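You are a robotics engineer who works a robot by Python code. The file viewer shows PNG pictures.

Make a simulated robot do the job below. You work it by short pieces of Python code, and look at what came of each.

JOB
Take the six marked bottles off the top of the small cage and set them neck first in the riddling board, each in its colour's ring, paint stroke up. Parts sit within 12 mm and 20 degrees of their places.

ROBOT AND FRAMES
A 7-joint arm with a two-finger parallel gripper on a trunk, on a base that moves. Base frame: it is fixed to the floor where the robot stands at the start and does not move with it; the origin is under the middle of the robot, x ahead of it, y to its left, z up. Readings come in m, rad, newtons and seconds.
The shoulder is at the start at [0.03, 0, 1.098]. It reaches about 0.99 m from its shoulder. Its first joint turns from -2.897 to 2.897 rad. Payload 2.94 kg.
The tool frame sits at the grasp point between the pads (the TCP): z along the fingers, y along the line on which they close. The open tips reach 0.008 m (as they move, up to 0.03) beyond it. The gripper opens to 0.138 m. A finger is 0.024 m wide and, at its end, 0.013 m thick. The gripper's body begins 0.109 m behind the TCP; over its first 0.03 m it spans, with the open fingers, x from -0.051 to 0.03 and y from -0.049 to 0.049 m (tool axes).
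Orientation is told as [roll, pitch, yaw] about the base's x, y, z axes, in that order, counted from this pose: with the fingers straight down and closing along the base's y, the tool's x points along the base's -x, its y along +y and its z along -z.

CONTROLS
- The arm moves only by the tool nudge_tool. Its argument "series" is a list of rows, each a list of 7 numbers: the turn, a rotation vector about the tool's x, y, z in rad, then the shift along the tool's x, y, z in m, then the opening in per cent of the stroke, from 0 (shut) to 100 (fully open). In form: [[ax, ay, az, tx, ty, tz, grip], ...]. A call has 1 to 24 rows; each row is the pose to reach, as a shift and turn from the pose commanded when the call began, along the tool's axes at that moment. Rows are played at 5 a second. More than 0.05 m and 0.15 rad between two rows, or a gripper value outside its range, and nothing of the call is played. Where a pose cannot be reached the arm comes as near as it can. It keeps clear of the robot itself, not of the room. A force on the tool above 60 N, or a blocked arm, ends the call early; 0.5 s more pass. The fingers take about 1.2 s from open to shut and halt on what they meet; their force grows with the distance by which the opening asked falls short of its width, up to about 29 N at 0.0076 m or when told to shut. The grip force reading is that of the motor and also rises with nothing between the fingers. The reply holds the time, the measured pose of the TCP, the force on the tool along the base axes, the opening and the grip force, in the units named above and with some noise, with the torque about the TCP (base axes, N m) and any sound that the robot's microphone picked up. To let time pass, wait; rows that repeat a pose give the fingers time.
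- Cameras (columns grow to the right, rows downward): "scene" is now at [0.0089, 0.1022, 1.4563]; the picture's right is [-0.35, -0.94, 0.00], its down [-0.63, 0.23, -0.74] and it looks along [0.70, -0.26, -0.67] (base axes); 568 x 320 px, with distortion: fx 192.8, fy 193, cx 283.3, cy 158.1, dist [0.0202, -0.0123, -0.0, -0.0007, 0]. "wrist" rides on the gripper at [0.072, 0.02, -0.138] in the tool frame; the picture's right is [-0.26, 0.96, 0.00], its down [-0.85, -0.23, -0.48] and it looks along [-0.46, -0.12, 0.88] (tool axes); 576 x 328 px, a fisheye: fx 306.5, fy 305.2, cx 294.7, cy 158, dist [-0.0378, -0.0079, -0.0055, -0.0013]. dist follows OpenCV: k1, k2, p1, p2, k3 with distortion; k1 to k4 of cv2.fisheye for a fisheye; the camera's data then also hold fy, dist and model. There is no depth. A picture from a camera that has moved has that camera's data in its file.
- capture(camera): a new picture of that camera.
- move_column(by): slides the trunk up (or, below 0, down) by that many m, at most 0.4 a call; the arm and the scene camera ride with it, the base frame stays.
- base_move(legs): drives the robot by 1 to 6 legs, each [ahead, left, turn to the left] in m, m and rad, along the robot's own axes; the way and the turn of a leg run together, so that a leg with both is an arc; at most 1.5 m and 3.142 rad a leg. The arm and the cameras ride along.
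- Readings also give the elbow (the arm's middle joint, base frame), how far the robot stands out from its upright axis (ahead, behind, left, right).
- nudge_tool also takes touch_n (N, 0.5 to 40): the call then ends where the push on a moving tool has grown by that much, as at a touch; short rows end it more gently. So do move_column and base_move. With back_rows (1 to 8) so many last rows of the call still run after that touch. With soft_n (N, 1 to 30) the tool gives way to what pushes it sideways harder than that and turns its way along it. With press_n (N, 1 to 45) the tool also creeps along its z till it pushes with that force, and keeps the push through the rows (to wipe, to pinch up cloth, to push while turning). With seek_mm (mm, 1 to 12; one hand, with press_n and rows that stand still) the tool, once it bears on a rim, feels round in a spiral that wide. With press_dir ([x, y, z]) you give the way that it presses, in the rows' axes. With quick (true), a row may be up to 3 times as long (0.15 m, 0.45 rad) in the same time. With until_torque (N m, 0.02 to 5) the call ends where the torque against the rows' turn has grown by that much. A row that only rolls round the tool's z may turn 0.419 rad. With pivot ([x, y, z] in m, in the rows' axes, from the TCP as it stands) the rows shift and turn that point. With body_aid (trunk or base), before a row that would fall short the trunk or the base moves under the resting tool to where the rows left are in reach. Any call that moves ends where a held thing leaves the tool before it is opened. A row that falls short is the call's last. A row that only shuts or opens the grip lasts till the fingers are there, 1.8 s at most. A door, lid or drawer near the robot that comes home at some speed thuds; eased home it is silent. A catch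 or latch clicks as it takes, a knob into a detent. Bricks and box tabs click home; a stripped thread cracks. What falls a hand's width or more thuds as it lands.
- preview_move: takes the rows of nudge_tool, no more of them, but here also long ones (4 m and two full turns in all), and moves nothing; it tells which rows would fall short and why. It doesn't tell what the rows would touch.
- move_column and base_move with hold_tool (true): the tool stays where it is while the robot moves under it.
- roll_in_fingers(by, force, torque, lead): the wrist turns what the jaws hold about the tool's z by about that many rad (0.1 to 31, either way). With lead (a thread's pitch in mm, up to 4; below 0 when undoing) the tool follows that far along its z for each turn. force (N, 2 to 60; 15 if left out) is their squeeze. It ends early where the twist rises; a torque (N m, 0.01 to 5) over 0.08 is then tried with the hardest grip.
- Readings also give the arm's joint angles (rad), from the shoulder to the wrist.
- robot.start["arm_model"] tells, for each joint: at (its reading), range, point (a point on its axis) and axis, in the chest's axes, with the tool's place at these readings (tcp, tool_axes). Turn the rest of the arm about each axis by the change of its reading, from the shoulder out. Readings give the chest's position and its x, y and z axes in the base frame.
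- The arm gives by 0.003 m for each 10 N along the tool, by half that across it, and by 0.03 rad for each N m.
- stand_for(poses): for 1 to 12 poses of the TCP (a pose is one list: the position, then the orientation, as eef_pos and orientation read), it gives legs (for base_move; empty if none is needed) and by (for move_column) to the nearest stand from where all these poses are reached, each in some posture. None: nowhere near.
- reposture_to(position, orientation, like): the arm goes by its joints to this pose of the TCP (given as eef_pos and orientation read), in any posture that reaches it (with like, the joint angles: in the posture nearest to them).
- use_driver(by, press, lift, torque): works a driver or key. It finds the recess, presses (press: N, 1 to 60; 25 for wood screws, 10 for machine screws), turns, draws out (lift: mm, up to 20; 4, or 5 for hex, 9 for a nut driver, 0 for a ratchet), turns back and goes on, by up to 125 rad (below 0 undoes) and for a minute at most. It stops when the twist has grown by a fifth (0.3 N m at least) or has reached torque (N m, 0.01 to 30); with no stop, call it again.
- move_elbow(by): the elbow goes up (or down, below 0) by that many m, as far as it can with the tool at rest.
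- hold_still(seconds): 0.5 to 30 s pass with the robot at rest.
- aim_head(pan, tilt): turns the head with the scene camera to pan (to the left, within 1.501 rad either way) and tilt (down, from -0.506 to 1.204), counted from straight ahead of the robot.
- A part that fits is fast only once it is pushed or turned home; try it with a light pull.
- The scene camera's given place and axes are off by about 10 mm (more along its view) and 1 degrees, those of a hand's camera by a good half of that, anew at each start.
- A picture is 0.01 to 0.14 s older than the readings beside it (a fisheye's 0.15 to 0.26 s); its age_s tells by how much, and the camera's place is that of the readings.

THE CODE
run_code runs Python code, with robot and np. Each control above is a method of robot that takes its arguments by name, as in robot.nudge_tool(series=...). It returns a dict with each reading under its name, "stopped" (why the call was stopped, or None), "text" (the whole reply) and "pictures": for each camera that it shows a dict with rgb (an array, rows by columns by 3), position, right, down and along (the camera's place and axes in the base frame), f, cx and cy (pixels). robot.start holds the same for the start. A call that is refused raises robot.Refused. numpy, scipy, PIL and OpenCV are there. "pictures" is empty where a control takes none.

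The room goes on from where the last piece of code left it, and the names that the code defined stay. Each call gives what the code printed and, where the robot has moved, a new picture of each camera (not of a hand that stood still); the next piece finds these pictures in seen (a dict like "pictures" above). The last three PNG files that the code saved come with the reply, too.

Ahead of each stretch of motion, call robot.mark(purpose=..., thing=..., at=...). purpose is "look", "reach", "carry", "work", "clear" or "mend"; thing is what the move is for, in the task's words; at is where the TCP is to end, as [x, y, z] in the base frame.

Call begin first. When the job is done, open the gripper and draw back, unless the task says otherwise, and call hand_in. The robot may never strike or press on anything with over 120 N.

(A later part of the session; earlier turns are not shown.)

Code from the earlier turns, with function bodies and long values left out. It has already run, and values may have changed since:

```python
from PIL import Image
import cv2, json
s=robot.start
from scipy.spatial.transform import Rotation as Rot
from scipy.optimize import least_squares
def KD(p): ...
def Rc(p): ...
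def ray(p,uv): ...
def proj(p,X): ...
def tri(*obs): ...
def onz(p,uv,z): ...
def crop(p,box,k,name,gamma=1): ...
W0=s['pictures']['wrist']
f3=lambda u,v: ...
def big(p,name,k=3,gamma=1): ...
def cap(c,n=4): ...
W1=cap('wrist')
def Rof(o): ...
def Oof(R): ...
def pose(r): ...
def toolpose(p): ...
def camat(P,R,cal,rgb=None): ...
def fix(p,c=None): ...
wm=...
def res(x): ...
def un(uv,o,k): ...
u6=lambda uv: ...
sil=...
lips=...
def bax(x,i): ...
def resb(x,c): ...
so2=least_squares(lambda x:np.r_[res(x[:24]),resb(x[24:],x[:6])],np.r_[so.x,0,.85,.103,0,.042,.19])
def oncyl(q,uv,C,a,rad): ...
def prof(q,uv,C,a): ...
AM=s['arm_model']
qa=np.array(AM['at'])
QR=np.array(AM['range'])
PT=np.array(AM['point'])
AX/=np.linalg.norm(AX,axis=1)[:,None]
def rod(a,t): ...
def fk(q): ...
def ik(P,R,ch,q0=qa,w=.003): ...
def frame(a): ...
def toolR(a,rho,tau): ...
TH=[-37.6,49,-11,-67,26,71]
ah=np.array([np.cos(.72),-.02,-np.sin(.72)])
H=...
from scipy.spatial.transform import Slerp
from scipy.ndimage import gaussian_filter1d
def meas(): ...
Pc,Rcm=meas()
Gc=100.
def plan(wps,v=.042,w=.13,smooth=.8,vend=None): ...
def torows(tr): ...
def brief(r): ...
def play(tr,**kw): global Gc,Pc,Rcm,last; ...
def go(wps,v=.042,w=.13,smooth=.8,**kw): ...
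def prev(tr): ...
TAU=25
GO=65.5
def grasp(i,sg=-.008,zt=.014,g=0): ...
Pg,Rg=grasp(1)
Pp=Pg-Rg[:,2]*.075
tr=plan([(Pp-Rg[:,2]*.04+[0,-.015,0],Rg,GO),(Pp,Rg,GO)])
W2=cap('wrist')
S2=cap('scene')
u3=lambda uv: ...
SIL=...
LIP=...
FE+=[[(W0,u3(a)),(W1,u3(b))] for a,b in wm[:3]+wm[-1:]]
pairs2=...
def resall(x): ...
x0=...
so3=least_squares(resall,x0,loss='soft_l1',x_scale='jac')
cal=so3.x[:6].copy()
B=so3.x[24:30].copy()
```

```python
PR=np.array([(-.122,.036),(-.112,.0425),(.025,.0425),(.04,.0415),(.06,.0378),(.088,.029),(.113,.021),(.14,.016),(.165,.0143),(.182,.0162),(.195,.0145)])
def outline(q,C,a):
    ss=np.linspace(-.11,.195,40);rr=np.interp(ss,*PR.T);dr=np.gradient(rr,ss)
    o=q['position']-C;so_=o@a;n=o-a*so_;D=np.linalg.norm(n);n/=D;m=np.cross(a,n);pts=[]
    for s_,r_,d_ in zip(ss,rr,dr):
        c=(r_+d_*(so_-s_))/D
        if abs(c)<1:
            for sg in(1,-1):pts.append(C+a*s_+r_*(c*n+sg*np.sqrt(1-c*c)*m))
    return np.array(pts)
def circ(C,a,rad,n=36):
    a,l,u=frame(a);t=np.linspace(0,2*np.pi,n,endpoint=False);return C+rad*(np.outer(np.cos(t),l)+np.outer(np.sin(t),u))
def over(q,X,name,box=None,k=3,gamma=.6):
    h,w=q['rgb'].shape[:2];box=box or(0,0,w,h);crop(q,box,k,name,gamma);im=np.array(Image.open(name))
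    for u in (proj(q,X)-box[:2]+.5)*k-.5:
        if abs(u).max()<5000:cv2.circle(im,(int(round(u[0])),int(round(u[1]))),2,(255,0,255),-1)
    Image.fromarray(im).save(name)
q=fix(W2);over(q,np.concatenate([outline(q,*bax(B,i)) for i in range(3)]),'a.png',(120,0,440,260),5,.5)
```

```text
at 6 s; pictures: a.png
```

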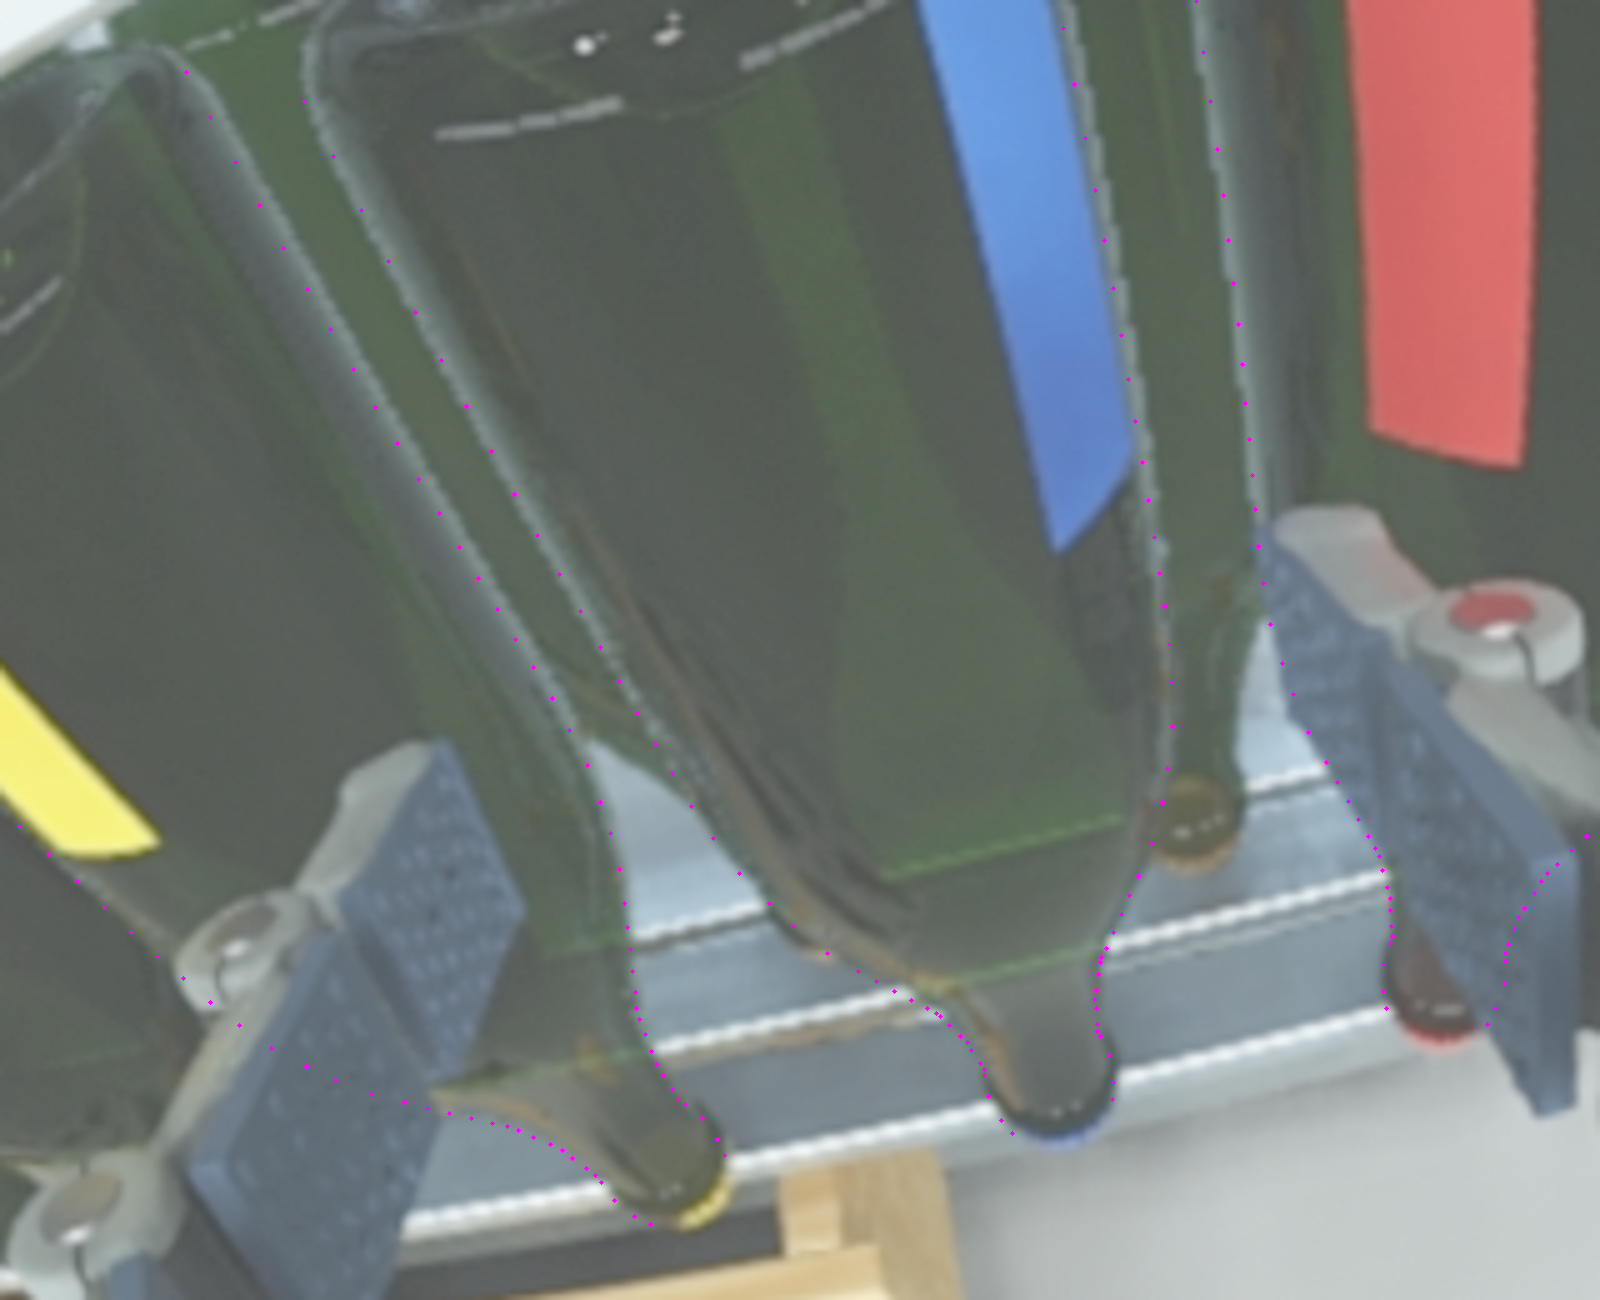

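```python
PR[:,1]*=np.interp(PR[:,0],[0,.06],[1.03,1.0])
Pg,Rg=grasp(1,zt=.011);Pg=Pg+[0,.0002,0]
robot.mark(purpose="reach",thing="blue marked bottle",at=list(map(float,Pg)))
go([(Pg,Rg,GO)],v=.01,touch_n=10)
W3=cap('wrist');print(toolpose(W3),Pg)
q=fix(W3);over(q,np.concatenate([outline(q,*bax(B,i)) for i in range(3)]),'a.png')
```

```text
t 9.3 pos [0.5902, 0.1486, 0.8623] ori [0.0, -0.434, -0.024] F [-1.8, 0.1, 3.2] T [-0.05, 0.02, -0.05] w 0.0922 0.1 q [-0.607, 0.962, 0.274, 1.237, -0.778, 0.78, 1.276] elbow [0.2842, -0.0865, 1.2765] STOP None
(array([0.5901, 0.1505, 0.8611]), array([[-0.9064,  0.0251,  0.4217],
       [ 0.0231,  0.9997, -0.0099],
       [-0.4219,  0.0008, -0.9067]])) [0.5913 0.1512 0.8608]
at 9 s; pictures: scene, wrist, a.png
```

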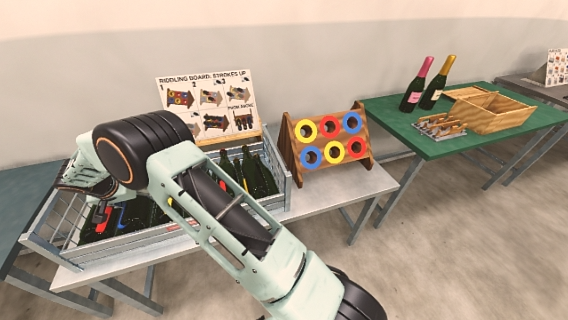

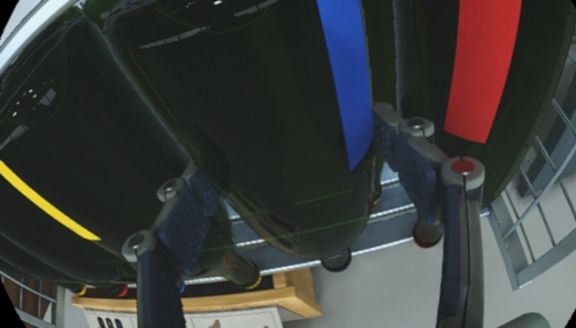

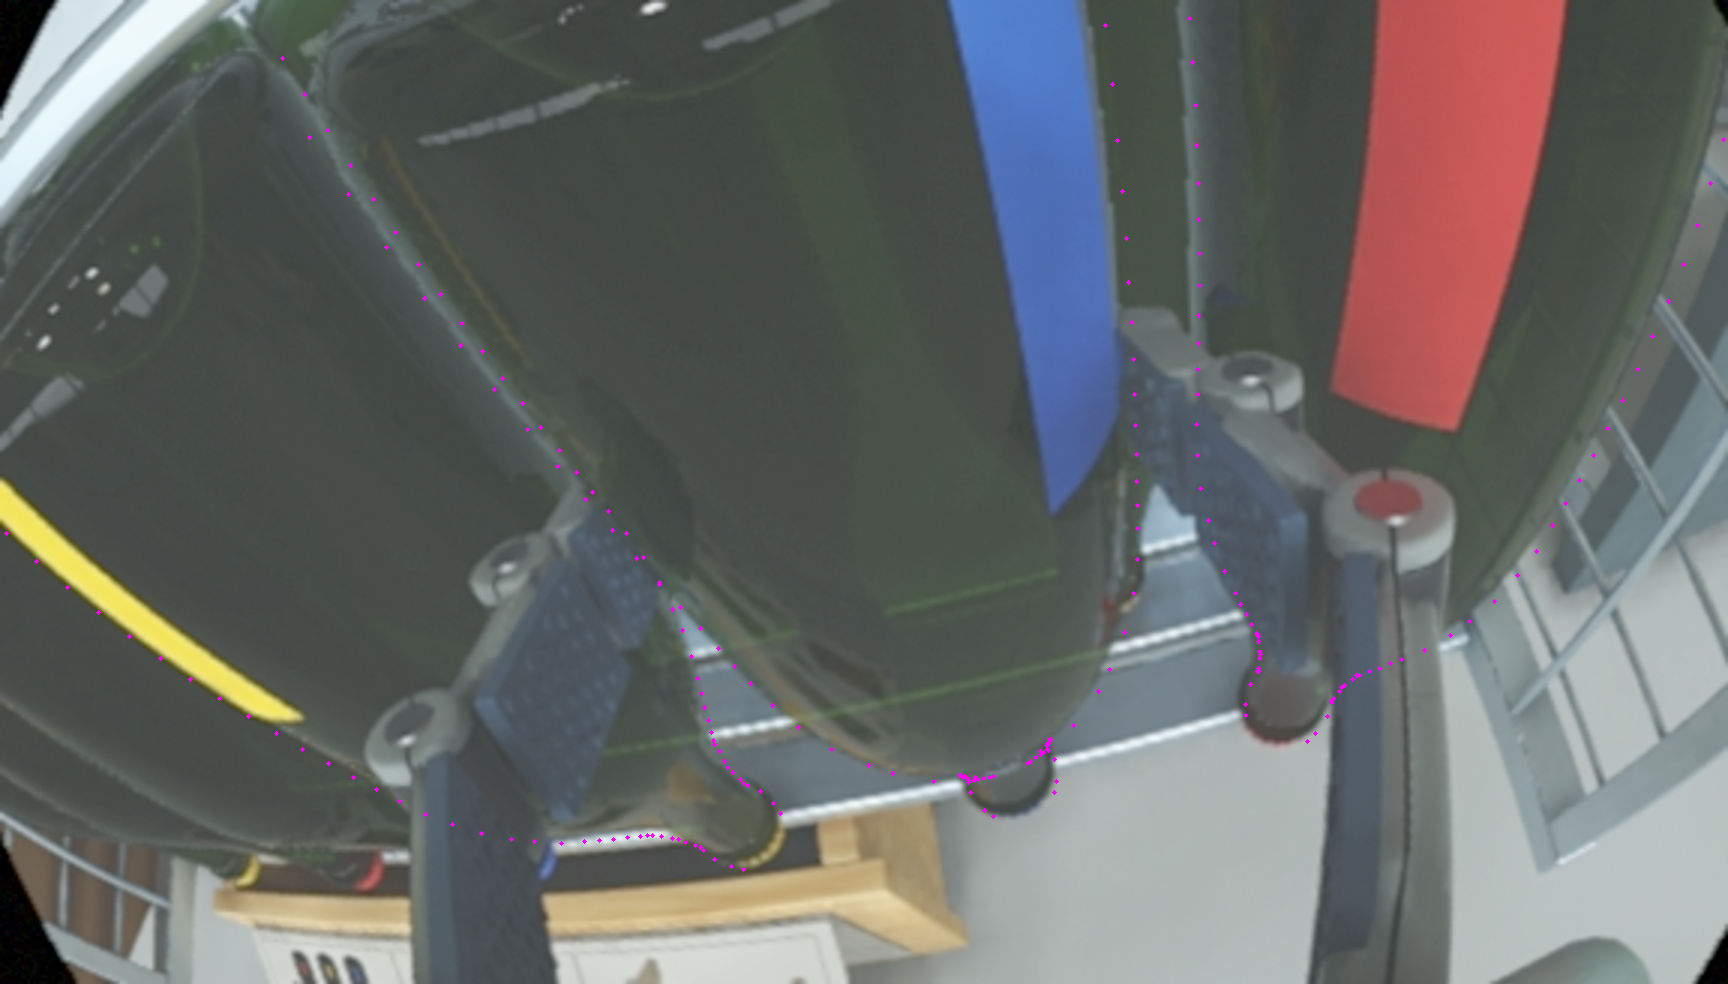

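```python
GS=0.
play([(Pc,Rcm,GS)])
W4=cap('wrist')
if .078<last['grip_width']<.091:
    Pl=Pc+[-.004,0,.10]
    robot.mark(purpose="carry",thing="blue marked bottle",at=list(map(float,Pl)))
    go([(Pl,Rcm,GS)],v=.022)
W5=cap('wrist');S5=cap('scene')
P3,R3=toolpose(W3);C,a=bax(B,1);Ct=(C-P3)@R3;at=R3.T@a;print(Ct,at)
P5,R5=toolpose(W5);print(P5-Pc,Rot.from_matrix(R5@Rcm.T).as_rotvec())
q=fix(W5);over(q,outline(q,P5+R5@Ct,R5@at),'a.png');big(W4,'b.png',3,.6)
```

```text
t 10.2 pos [0.5901, 0.1487, 0.8621] ori [-0.001, -0.436, -0.024] F [-1.4, 0.5, 2.1] T [-0.01, -0.03, -0.03] w 0.0875 28.1 q [-0.607, 0.962, 0.272, 1.239, -0.778, 0.778, 1.278] elbow [0.2804, -0.087, 1.2767] STOP None
time_s: 11.9
eef_pos: [0.5867, 0.1501, 0.9522]
orientation: [0.003, -0.437, -0.026]
ft_force: [-0.2, -0.3, -0.1]
torque: [-0.01, 0.04, -0.01]
grip_width: 0.0309
grip_force: 2.2
joint angles: [-0.588, 0.831, 0.318, 1.215, -0.702, 0.913, 1.178]
elbow: [0.2643, -0.1098, 1.3163]
joints allow a turn about the tool's z of: [2.618, -4.363]
trunk travel left (down, up): [-0.318, 0.136]
robot x, y, heading: [0.0009, -0.2772, -0.003]
stands out: [0.611, 0.283, 0.476, 0.283]
chest position: [0.001, -0.275, 1.0983]
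chest axes: [[1.0, 0.0016, -0.0001], [-0.0016, 1.0, -0.0001], [0.0001, 0.0001, 1.0]]
head pan, tilt: [-0.354, 0.735]
stopped in row 6: the held thing left the tool; the commanded pose is now the measured one
[-0.0082  0.0005  0.0152] [-0.9067 -0.      0.4219]
[0.0002 0.0002 0.0002] [ 0.0004 -0.0002 -0.    ]
at 12 s; pictures: scene, wrist, a.png, b.png
```

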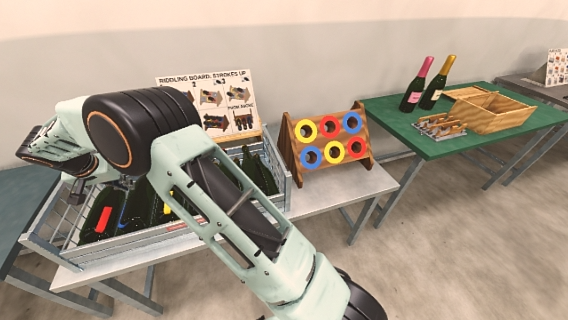

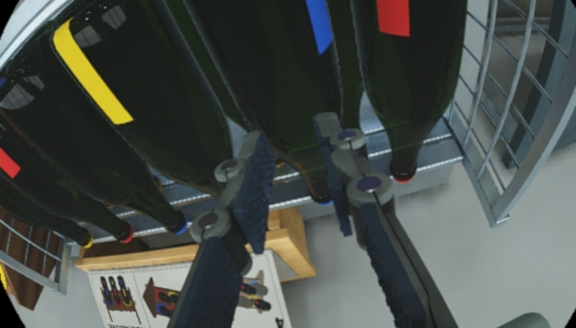

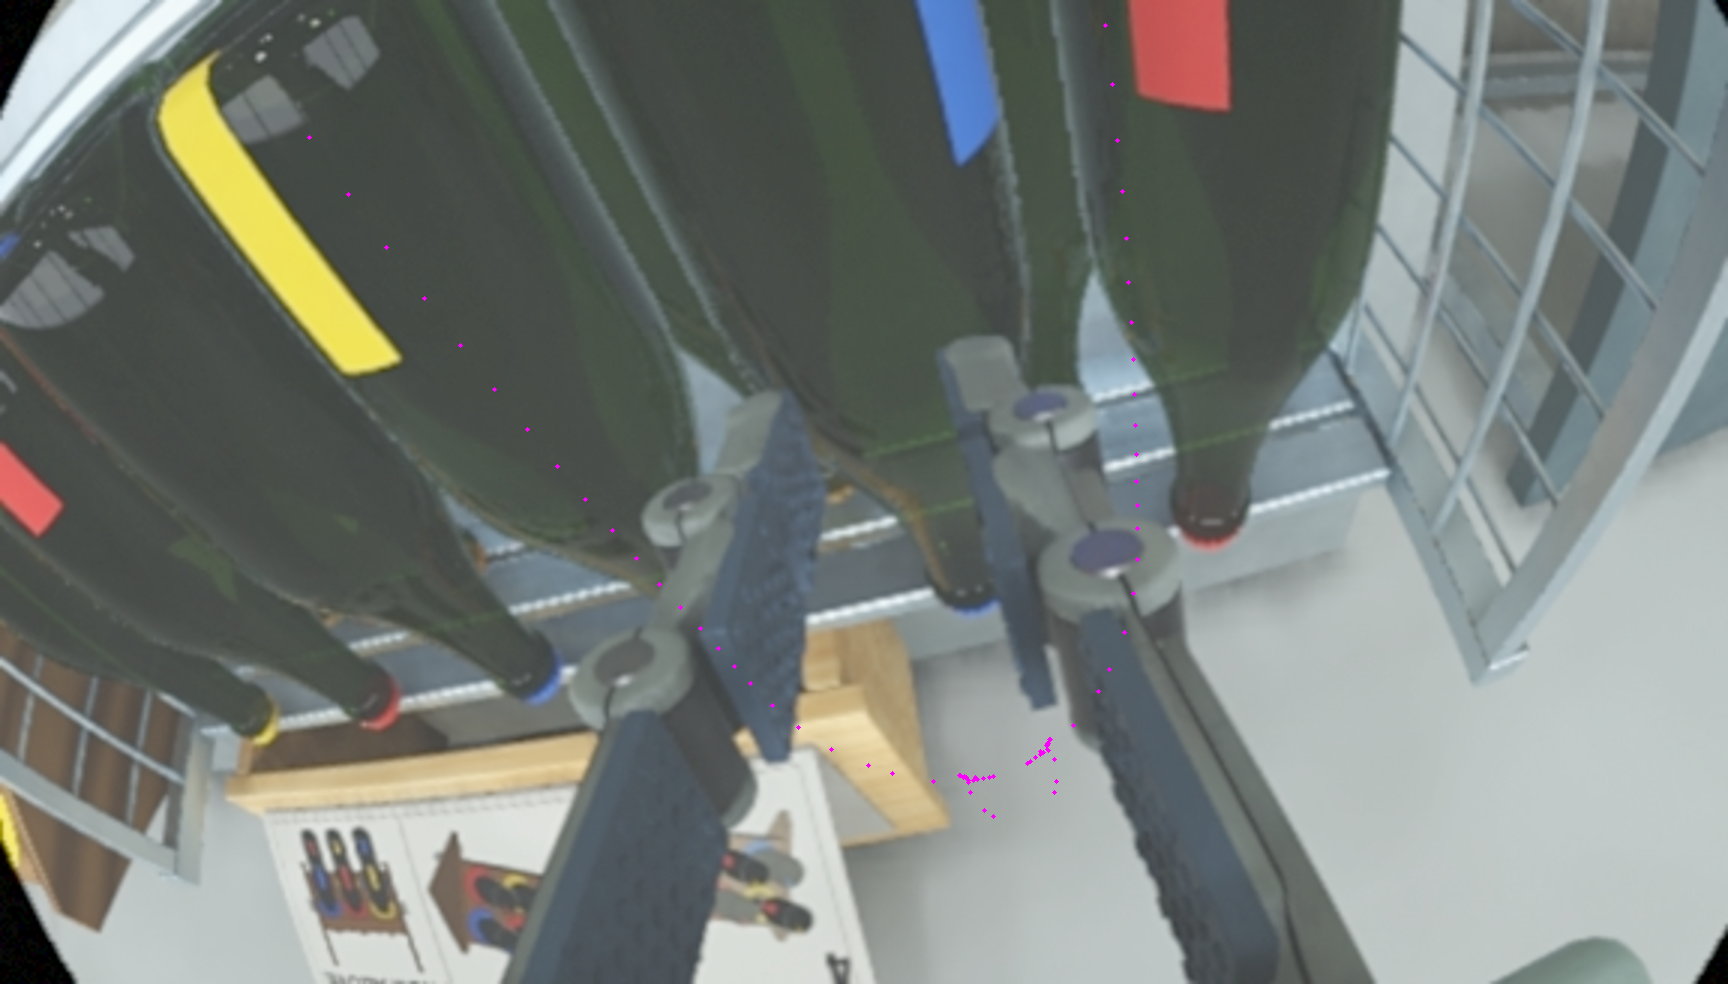

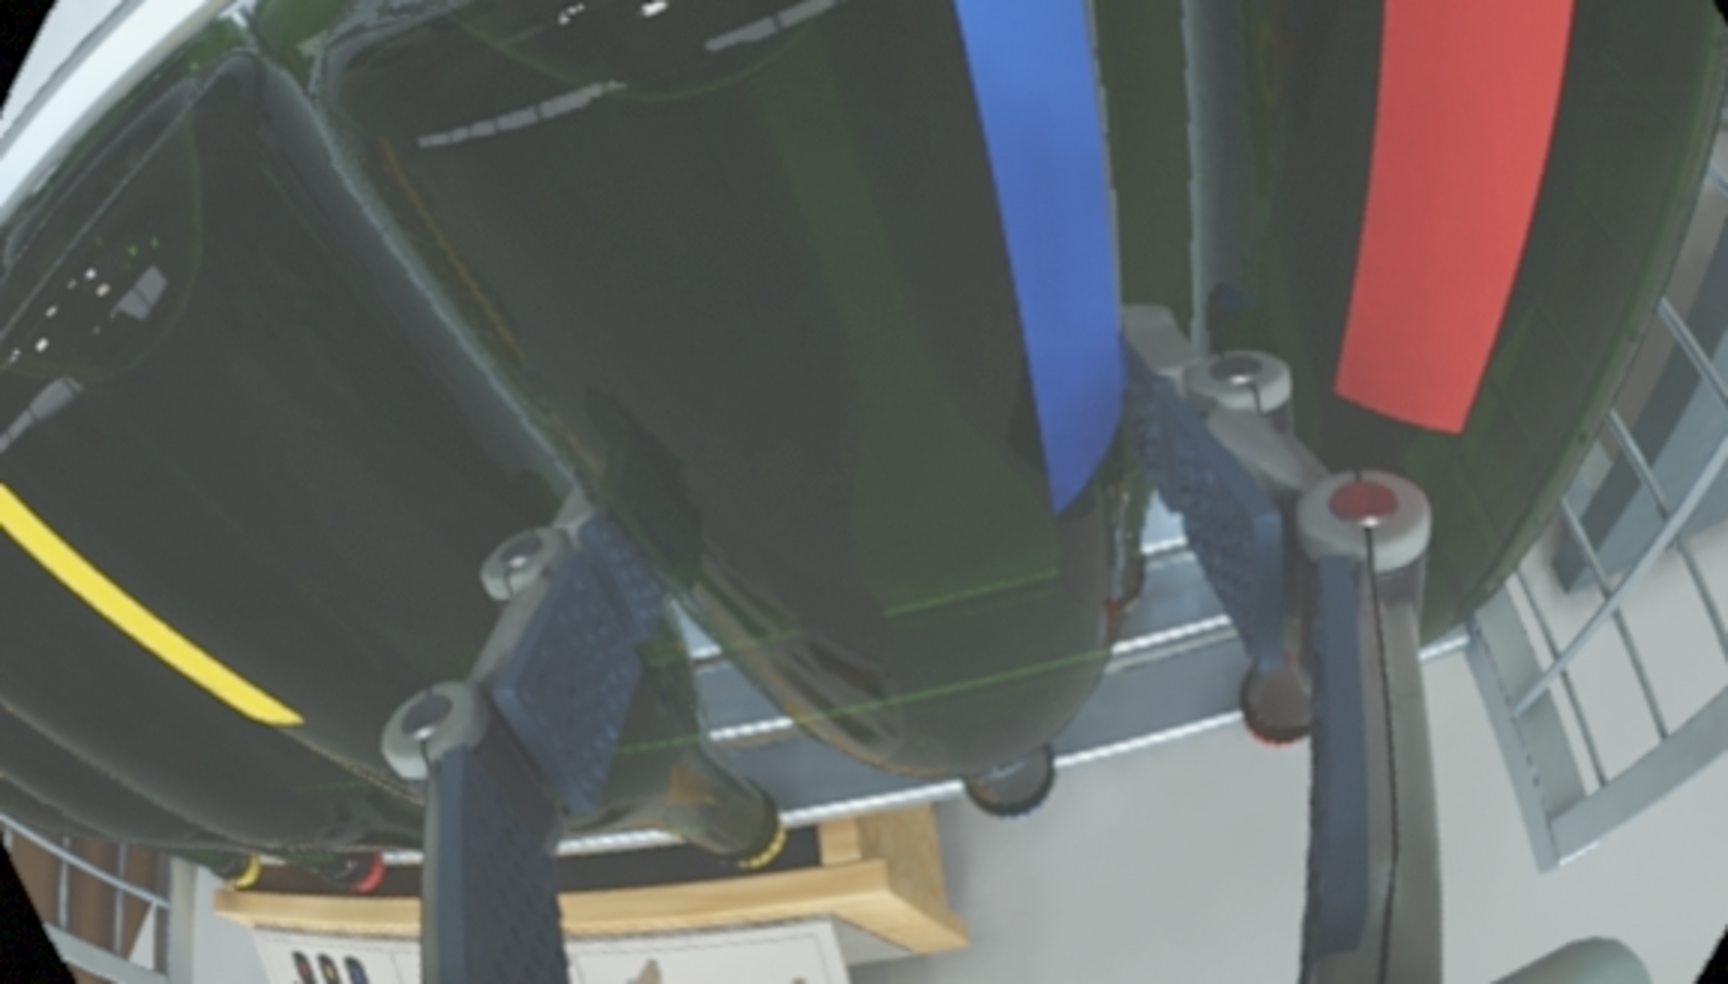

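```python
Gc=100*last['grip_width']/.138
for n,obs in [('b0 a',[(W0,u6((1075,546))),(W2,u3((1183,257))),(W3,u3((1331,391))),(W5,u3((1138,95)))]),('b0 b',[(W0,u6((1150,553))),(W2,u3((1274,281))),(W3,u3((1456,433))),(W5,u3((1229,111)))]),
 ('b0 a25',[(W0,u6((1075,546))),(W2,u3((1183,257))),(W5,u3((1138,95)))]),('b0 b25',[(W0,u6((1150,553))),(W2,u3((1274,281))),(W5,u3((1229,111)))]),
 ('b2 b',[(W0,u6((443,710))),(W1,u6((1477,462))),(W2,u3((456,507))),(W3,u3((306,719))),(W5,u3((403,360)))]),
 ('b1',[(W0,u6((906,604))),(W2,u3((994,333))),(W3,u3((1052,516)))])]:
    X,e=tri(*[(fix(p),uv) for p,uv in obs]);print(n,X,e)
print('b1 corner predicted now',(proj(fix(W5),X)+.5)*3-.5,'seen (958,167)')
print(oncyl(fix(W5),u3((958,167)),*bax(B,1),.0445),oncyl(fix(W2),u3((994,333)),*bax(B,1),.0445),oncyl(fix(W3),u3((1052,516)),*bax(B,1),.0445))
q=fix(W5);over(q,np.concatenate([outline(q,*bax(B,i)) for i in range(6)]),'a.png')
crop(W3,(340,80,500,240),7,'b.png',.5);crop(W4,(340,80,500,240),7,'c.png',.5)
```

```text
b0 a [0.5765 0.2212 0.8755] [0.5, 1.3, 1.2, 1.1]
b0 b [0.5775 0.2383 0.8873] [1.0, 1.3, 2.4, 0.9]
b0 a25 [0.575  0.221  0.8775] [0.3, 1.0, 1.2]
b0 b25 [0.5766 0.2383 0.8882] [0.8, 0.8, 1.5]
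b2 b [0.5694 0.051  0.8948] [0.6, 0.4, 0.4, 2.8, 2.4]
b1 [0.5751 0.1758 0.8844] [0.4, 1.8, 1.4]
b1 corner predicted now [[940.5311 157.9674]] seen (958,167)
(np.float64(-0.0272), np.float64(37.9)) (np.float64(-0.032), np.float64(34.8)) (np.float64(-0.0365), np.float64(31.8))
at 12 s; pictures: a.png, b.png, c.png
```

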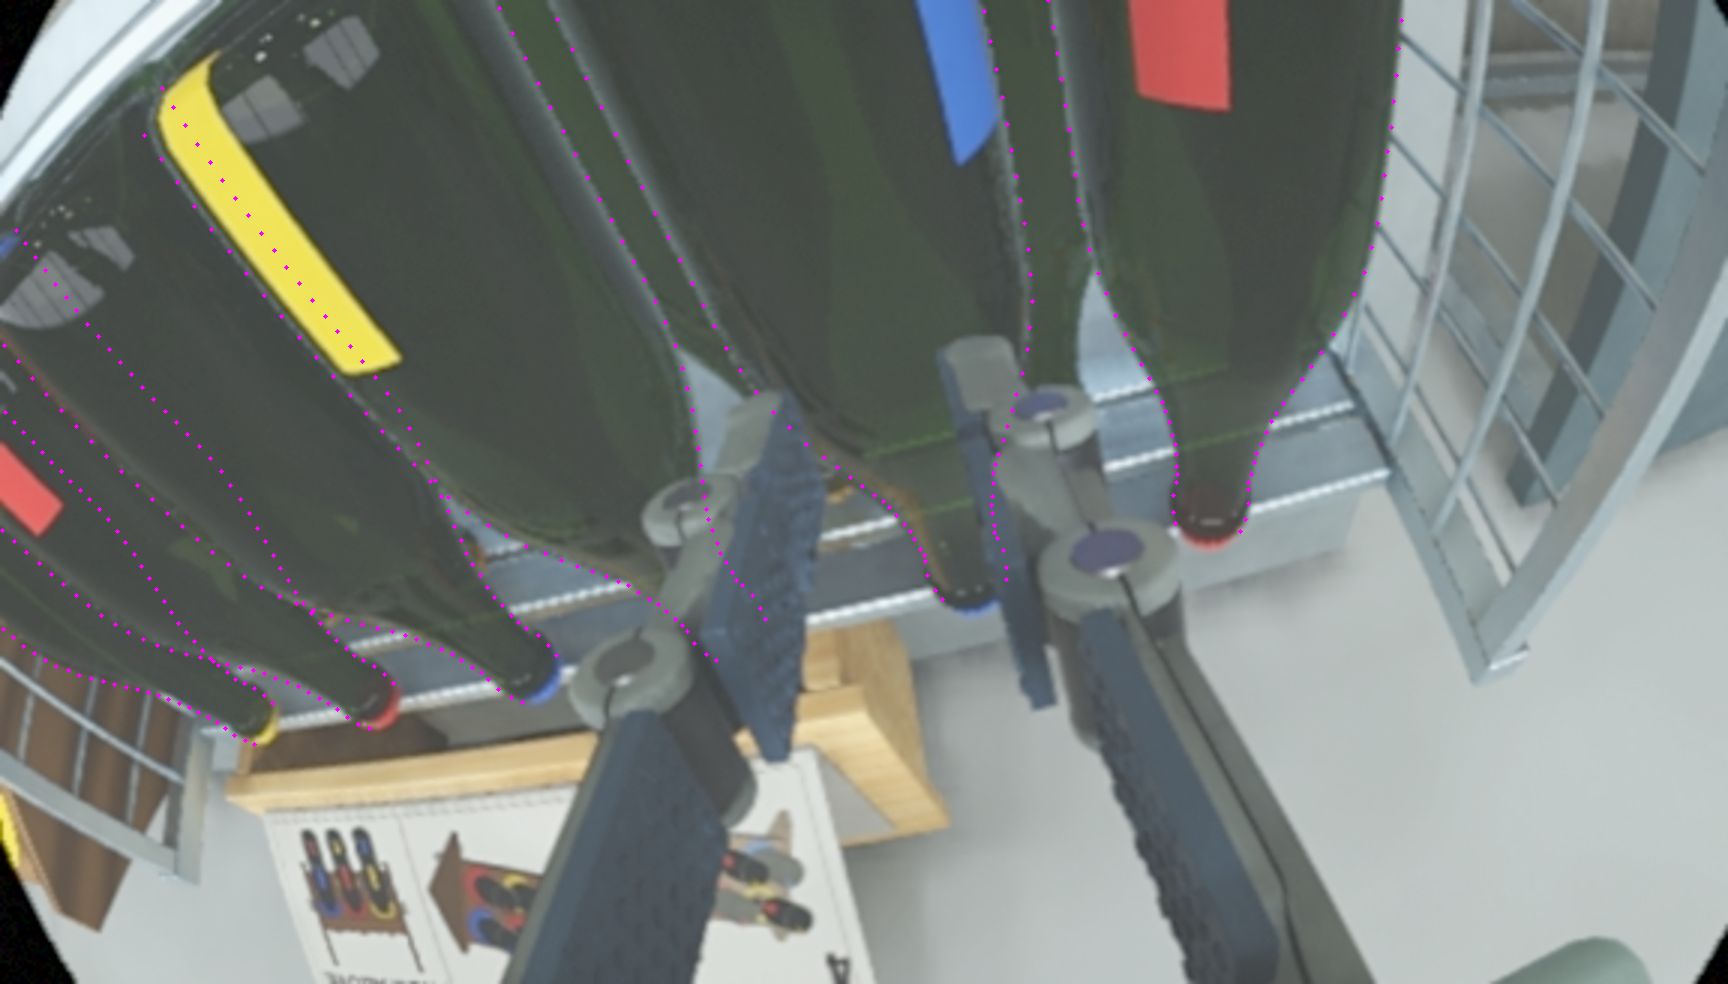

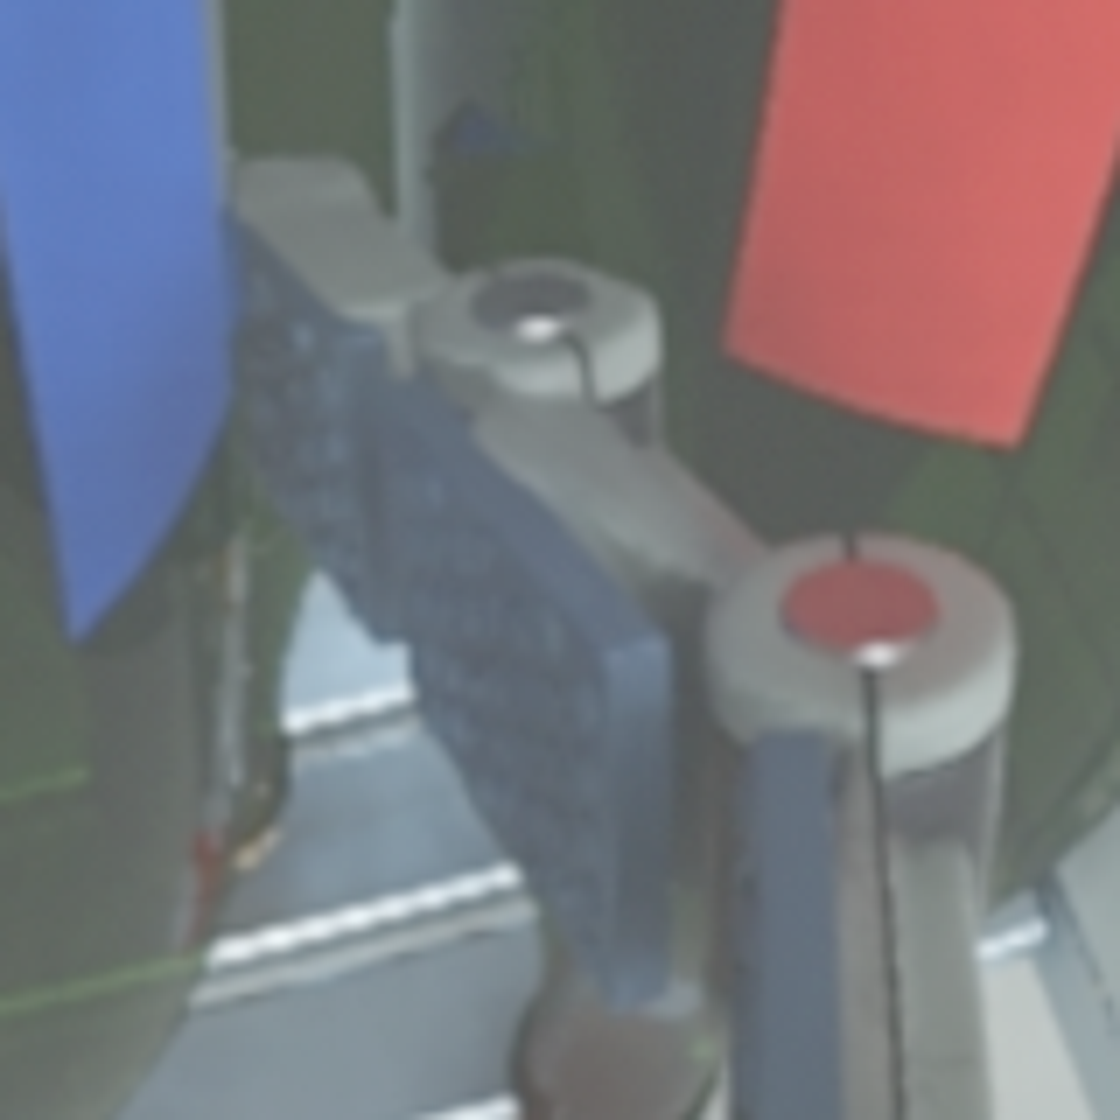

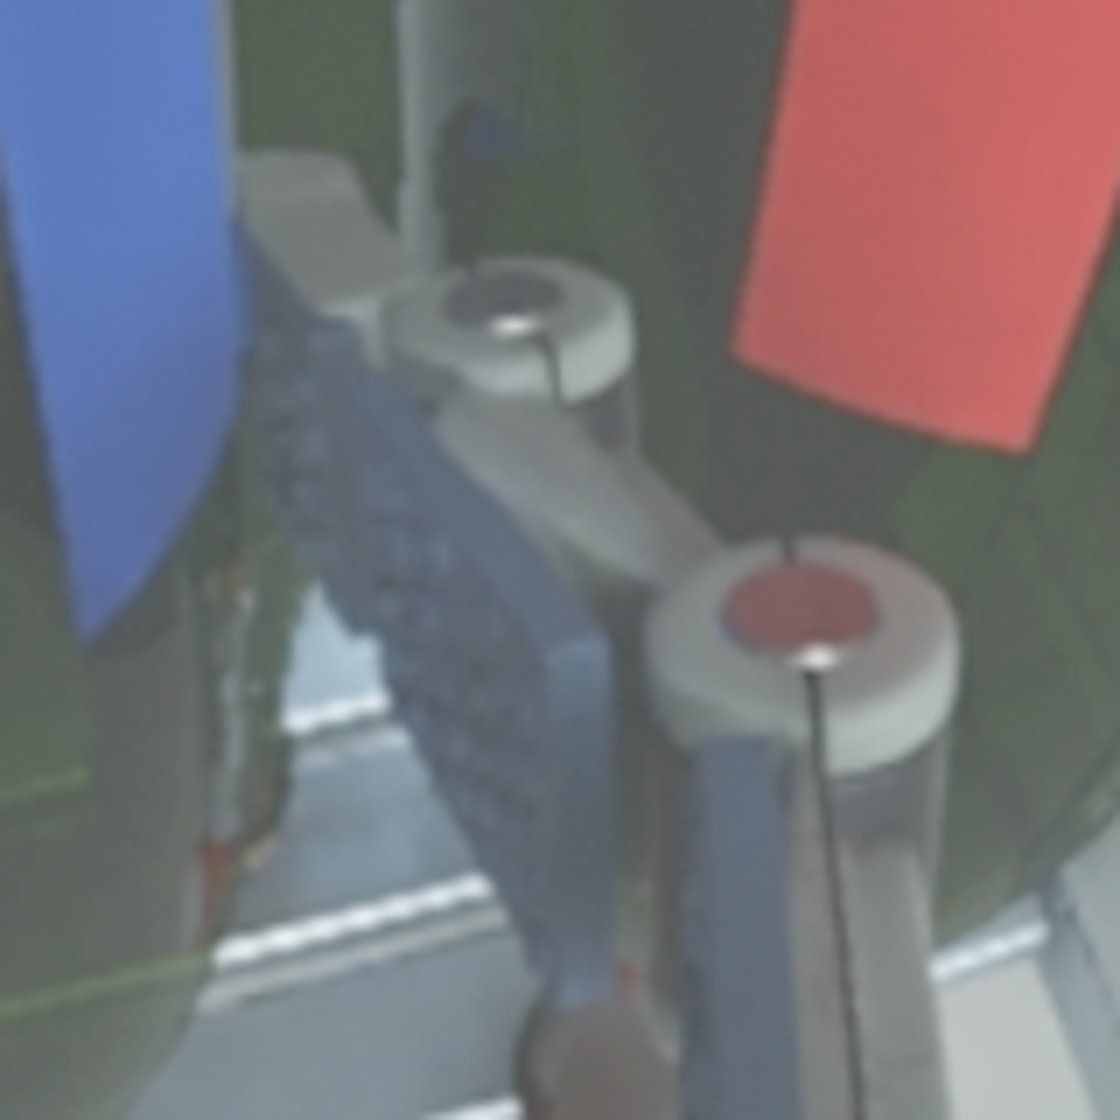

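```python
VW=[W0,W1,W2,W3,W5]
SIL+=[(W3,1,u3([(1088,20),(1103,150),(1116,280)])),(W3,0,u3([(1178,20),(1185,150),(1188,280),(1690,150),(1612,385),(1510,565)])),(W5,0,u3([(1050,20),(1070,150),(1402,20),(1386,180)])),(W5,2,u3([(507,30),(615,230)]))]
LIP+=[(W5,0,u3((1211,506))),(W3,0,u3((1284,698))),(W3,1,u3((1009,771))),(W5,3,u3((526,669))),(W5,4,u3((368,698)))]
FE[0]+=[(W3,u3((1052,516)))];FE[2]+=[(W5,u3((403,360)))];FE[6]+=[(W5,u3((40,537)))];FE[5]+=[(W5,u3((64,506)))];FE[7]+=[(W5,u3((813,749))),(W3,u3((835,921)))];FE[8]+=[(W5,u3((263,815))),(W3,u3((253,930)))]
FE[3]+=[(W3,u3((1331,391)))];FE[4]+=[(W3,u3((1456,433)))]
def resall2(x):
    c=x[:6];b=x[24:30];o=[res(x[:24])];Q={};dv=x[-6*len(VW):].reshape(-1,6)
    for p,d in zip(VW,dv):
        P,R=toolpose(p);Q[id(p)]=camat(P+d[:3],Rot.from_rotvec(d[3:]).as_matrix()@R,c);o+=[d[:3]/(.003 if p is W0 else .0006),d[3:]/.002]
    F=lambda p:Q[id(p)]
    for p,i,pts in SIL:
        q=F(p);C,a=bax(b,i);d=ray(q,pts);n=np.cross(d,a);n/=np.linalg.norm(n,axis=1)[:,None]
        o.append((abs(n@(C-q['position']))-b[4])/(.001 if (p is W0 or p is W1) else .0005))
    for p,i,uv in LIP:
        C,a=bax(b,i);o.append((proj(F(p),C+a*b[5])[0]-uv)/.8)
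    q=camat(np.zeros(3),np.eye(3),c)
    for i,(a,b_,y) in enumerate(pairs2):
        X=x[30+3*i:33+3*i];o+=[(proj(q,X*[1,-1,1])[0]-a)/.7,(proj(q,X)[0]-b_)/.7]
        if y:o.append([(X[1]-y)/.001])
        o.append([(X[0]-x[6+3*[0,1,4,5][i]])/.0003,(x[7+3*[0,1,4,5][i]]-X[1]-.0229)/.0005])
    for i,f in enumerate(FE):
        for p,uv in f:o.append((proj(F(p),x[42+3*i:45+3*i])[0]-uv)/.6)
    return np.concatenate(o)
so4=least_squares(resall2,np.r_[so3.x,np.zeros(30)],loss='soft_l1',x_scale='jac');x=so4.x
print(x[:6],x[24:30],so4.cost,len(so4.fun));print(x[6:24].reshape(-1,3));print(x[30:-30].reshape(-1,3));print(x[-30:].reshape(-1,6))
```

```text
[-0.0021 -0.0012  0.0076 -0.0138  0.0061  0.0088] [-0.0063  0.8475  0.1043 -0.0294  0.0436  0.1865] 67.38008148835021 268
[[ 0.0113  0.069   0.0057]
 [-0.0118  0.0689  0.0057]
 [ 0.0113  0.0696 -0.0273]
 [-0.0108  0.0694 -0.0273]
 [ 0.0127  0.0823 -0.0303]
 [ 0.0123  0.0836 -0.0699]]
[[ 0.0114  0.0464  0.0213]
 [-0.0118  0.0461  0.0233]
 [ 0.0127  0.0594 -0.0147]
 [ 0.0122  0.0608 -0.0533]
 [ 0.577   0.1763  0.883 ]
 [ 0.5705  0.0276  0.888 ]
 [ 0.5706  0.0499  0.8932]
 [ 0.5764  0.2213  0.8757]
 [ 0.5783  0.2382  0.8876]
 [ 0.5665 -0.1334  0.8823]
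 [ 0.5671 -0.1529  0.8901]
 [ 0.8898  0.0415  0.8719]
 [ 0.876  -0.3778  0.8712]
 [ 0.6027 -0.8015  0.8446]
 [ 0.608  -0.6796  0.8423]
 [ 0.6859 -0.8097  0.9378]
 [ 0.4413  0.4514  0.7127]]
[[ 0.0012  0.0015  0.0011  0.0006 -0.0004  0.0011]
 [ 0.     -0.0001  0.     -0.0002 -0.0004 -0.0001]
 [ 0.0007 -0.0003 -0.0001 -0.0006  0.0001 -0.0005]
 [-0.0004  0.0006  0.001   0.0022  0.0005  0.0001]
 [-0.0002 -0.0001 -0.0009 -0.0003  0.0002 -0.0008]]
at 12 s; pictures: none, as the robot has not moved
```

```python
cal=so4.x[:6].copy();B=so4.x[24:30].copy();PR[:,0]+=.003
TAU=12
Pg,Rg=grasp(1,sg=-.004,zt=.0055);Pg=Pg+[0,-.0003,0]
robot.mark(purpose="mend",thing="blue marked bottle",at=list(map(float,Pg)))
tr=plan([(Pg-Rg[:,2]*.066,Rg,65.5)],v=.016,w=.08);tr=[(P,R,65.5) for P,R,g in tr];print(len(tr))
play(tr)
W6=cap('wrist');q=fix(W6);over(q,np.concatenate([outline(q,*bax(B,i)) for i in range(3)]),'a.png');print(meas()[0]-Pc)
```

```text
5
t 13.4 pos [0.5841, 0.1507, 0.9174] ori [0.0, -0.207, -0.032] F [0.6, 0.8, -1.0] T [-0.01, 0.03, -0.01] w 0.0905 0.1 q [-0.52, 0.998, 0.414, 0.962, -0.546, 1.121, 0.981] elbow [0.3018, -0.1031, 1.2677] STOP None
[-0.0031 -0.0001 -0.0021]
at 13 s; pictures: scene, wrist, a.png
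```

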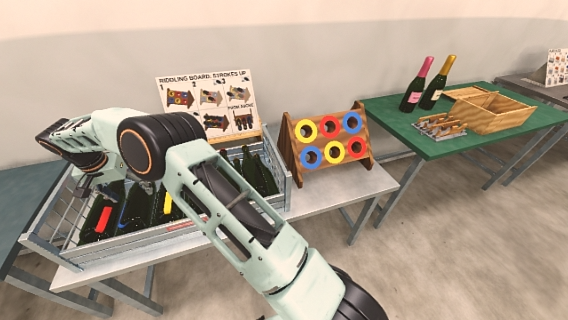

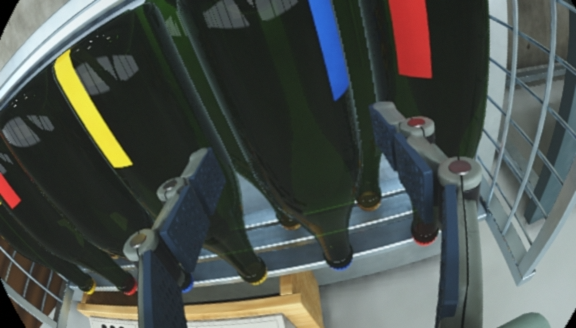

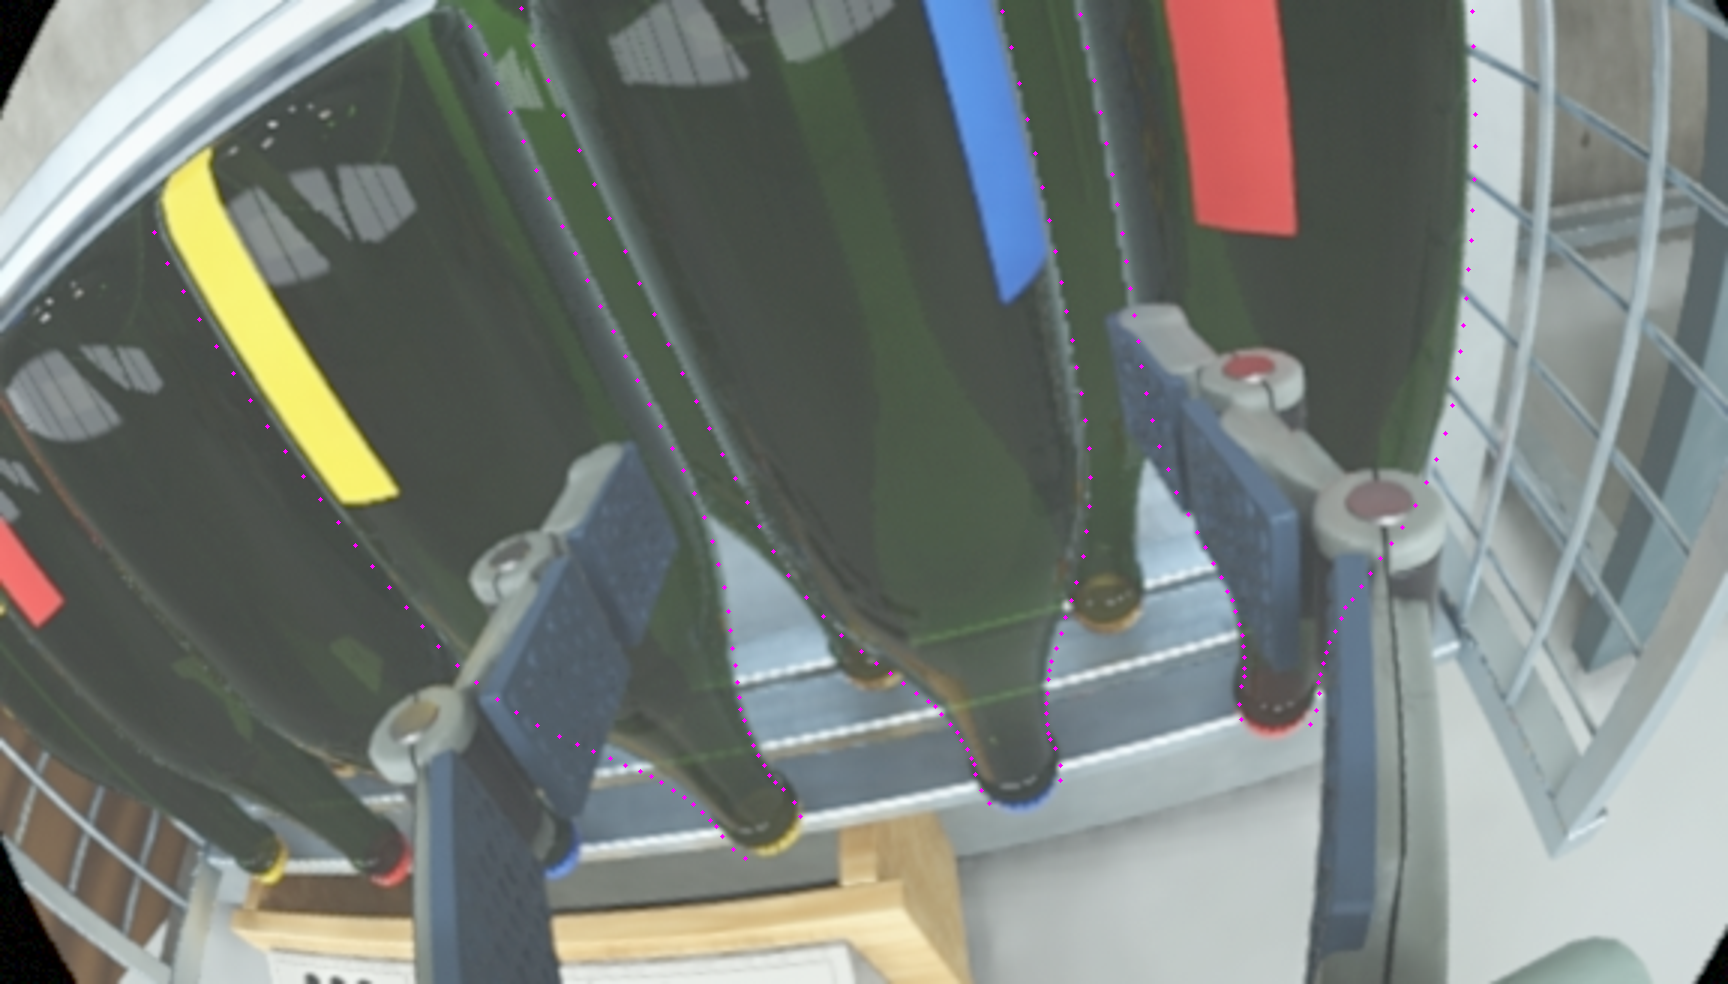

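```python
go([(Pg,Rg,65.5)],v=.012,touch_n=18)
W7=cap('wrist');print(toolpose(W7)[0],Pg)
q=fix(W7);over(q,np.concatenate([outline(q,*bax(B,i)) for i in range(3)]),'a.png')
```

```text
t 16.6 pos [0.5975, 0.1496, 0.8567] ori [-0.007, -0.212, -0.037] F [-1.6, 0.1, 6.4] T [-0.26, 0.01, -0.11] w 0.0905 0.2 q [-0.536, 1.114, 0.379, 0.909, -0.562, 1.052, 0.981] elbow [0.3122, -0.0919, 1.2298] STOP None
[0.5978 0.1505 0.8568] [0.5995 0.15   0.8529]
at 17 s; pictures: scene, wrist, a.png
```

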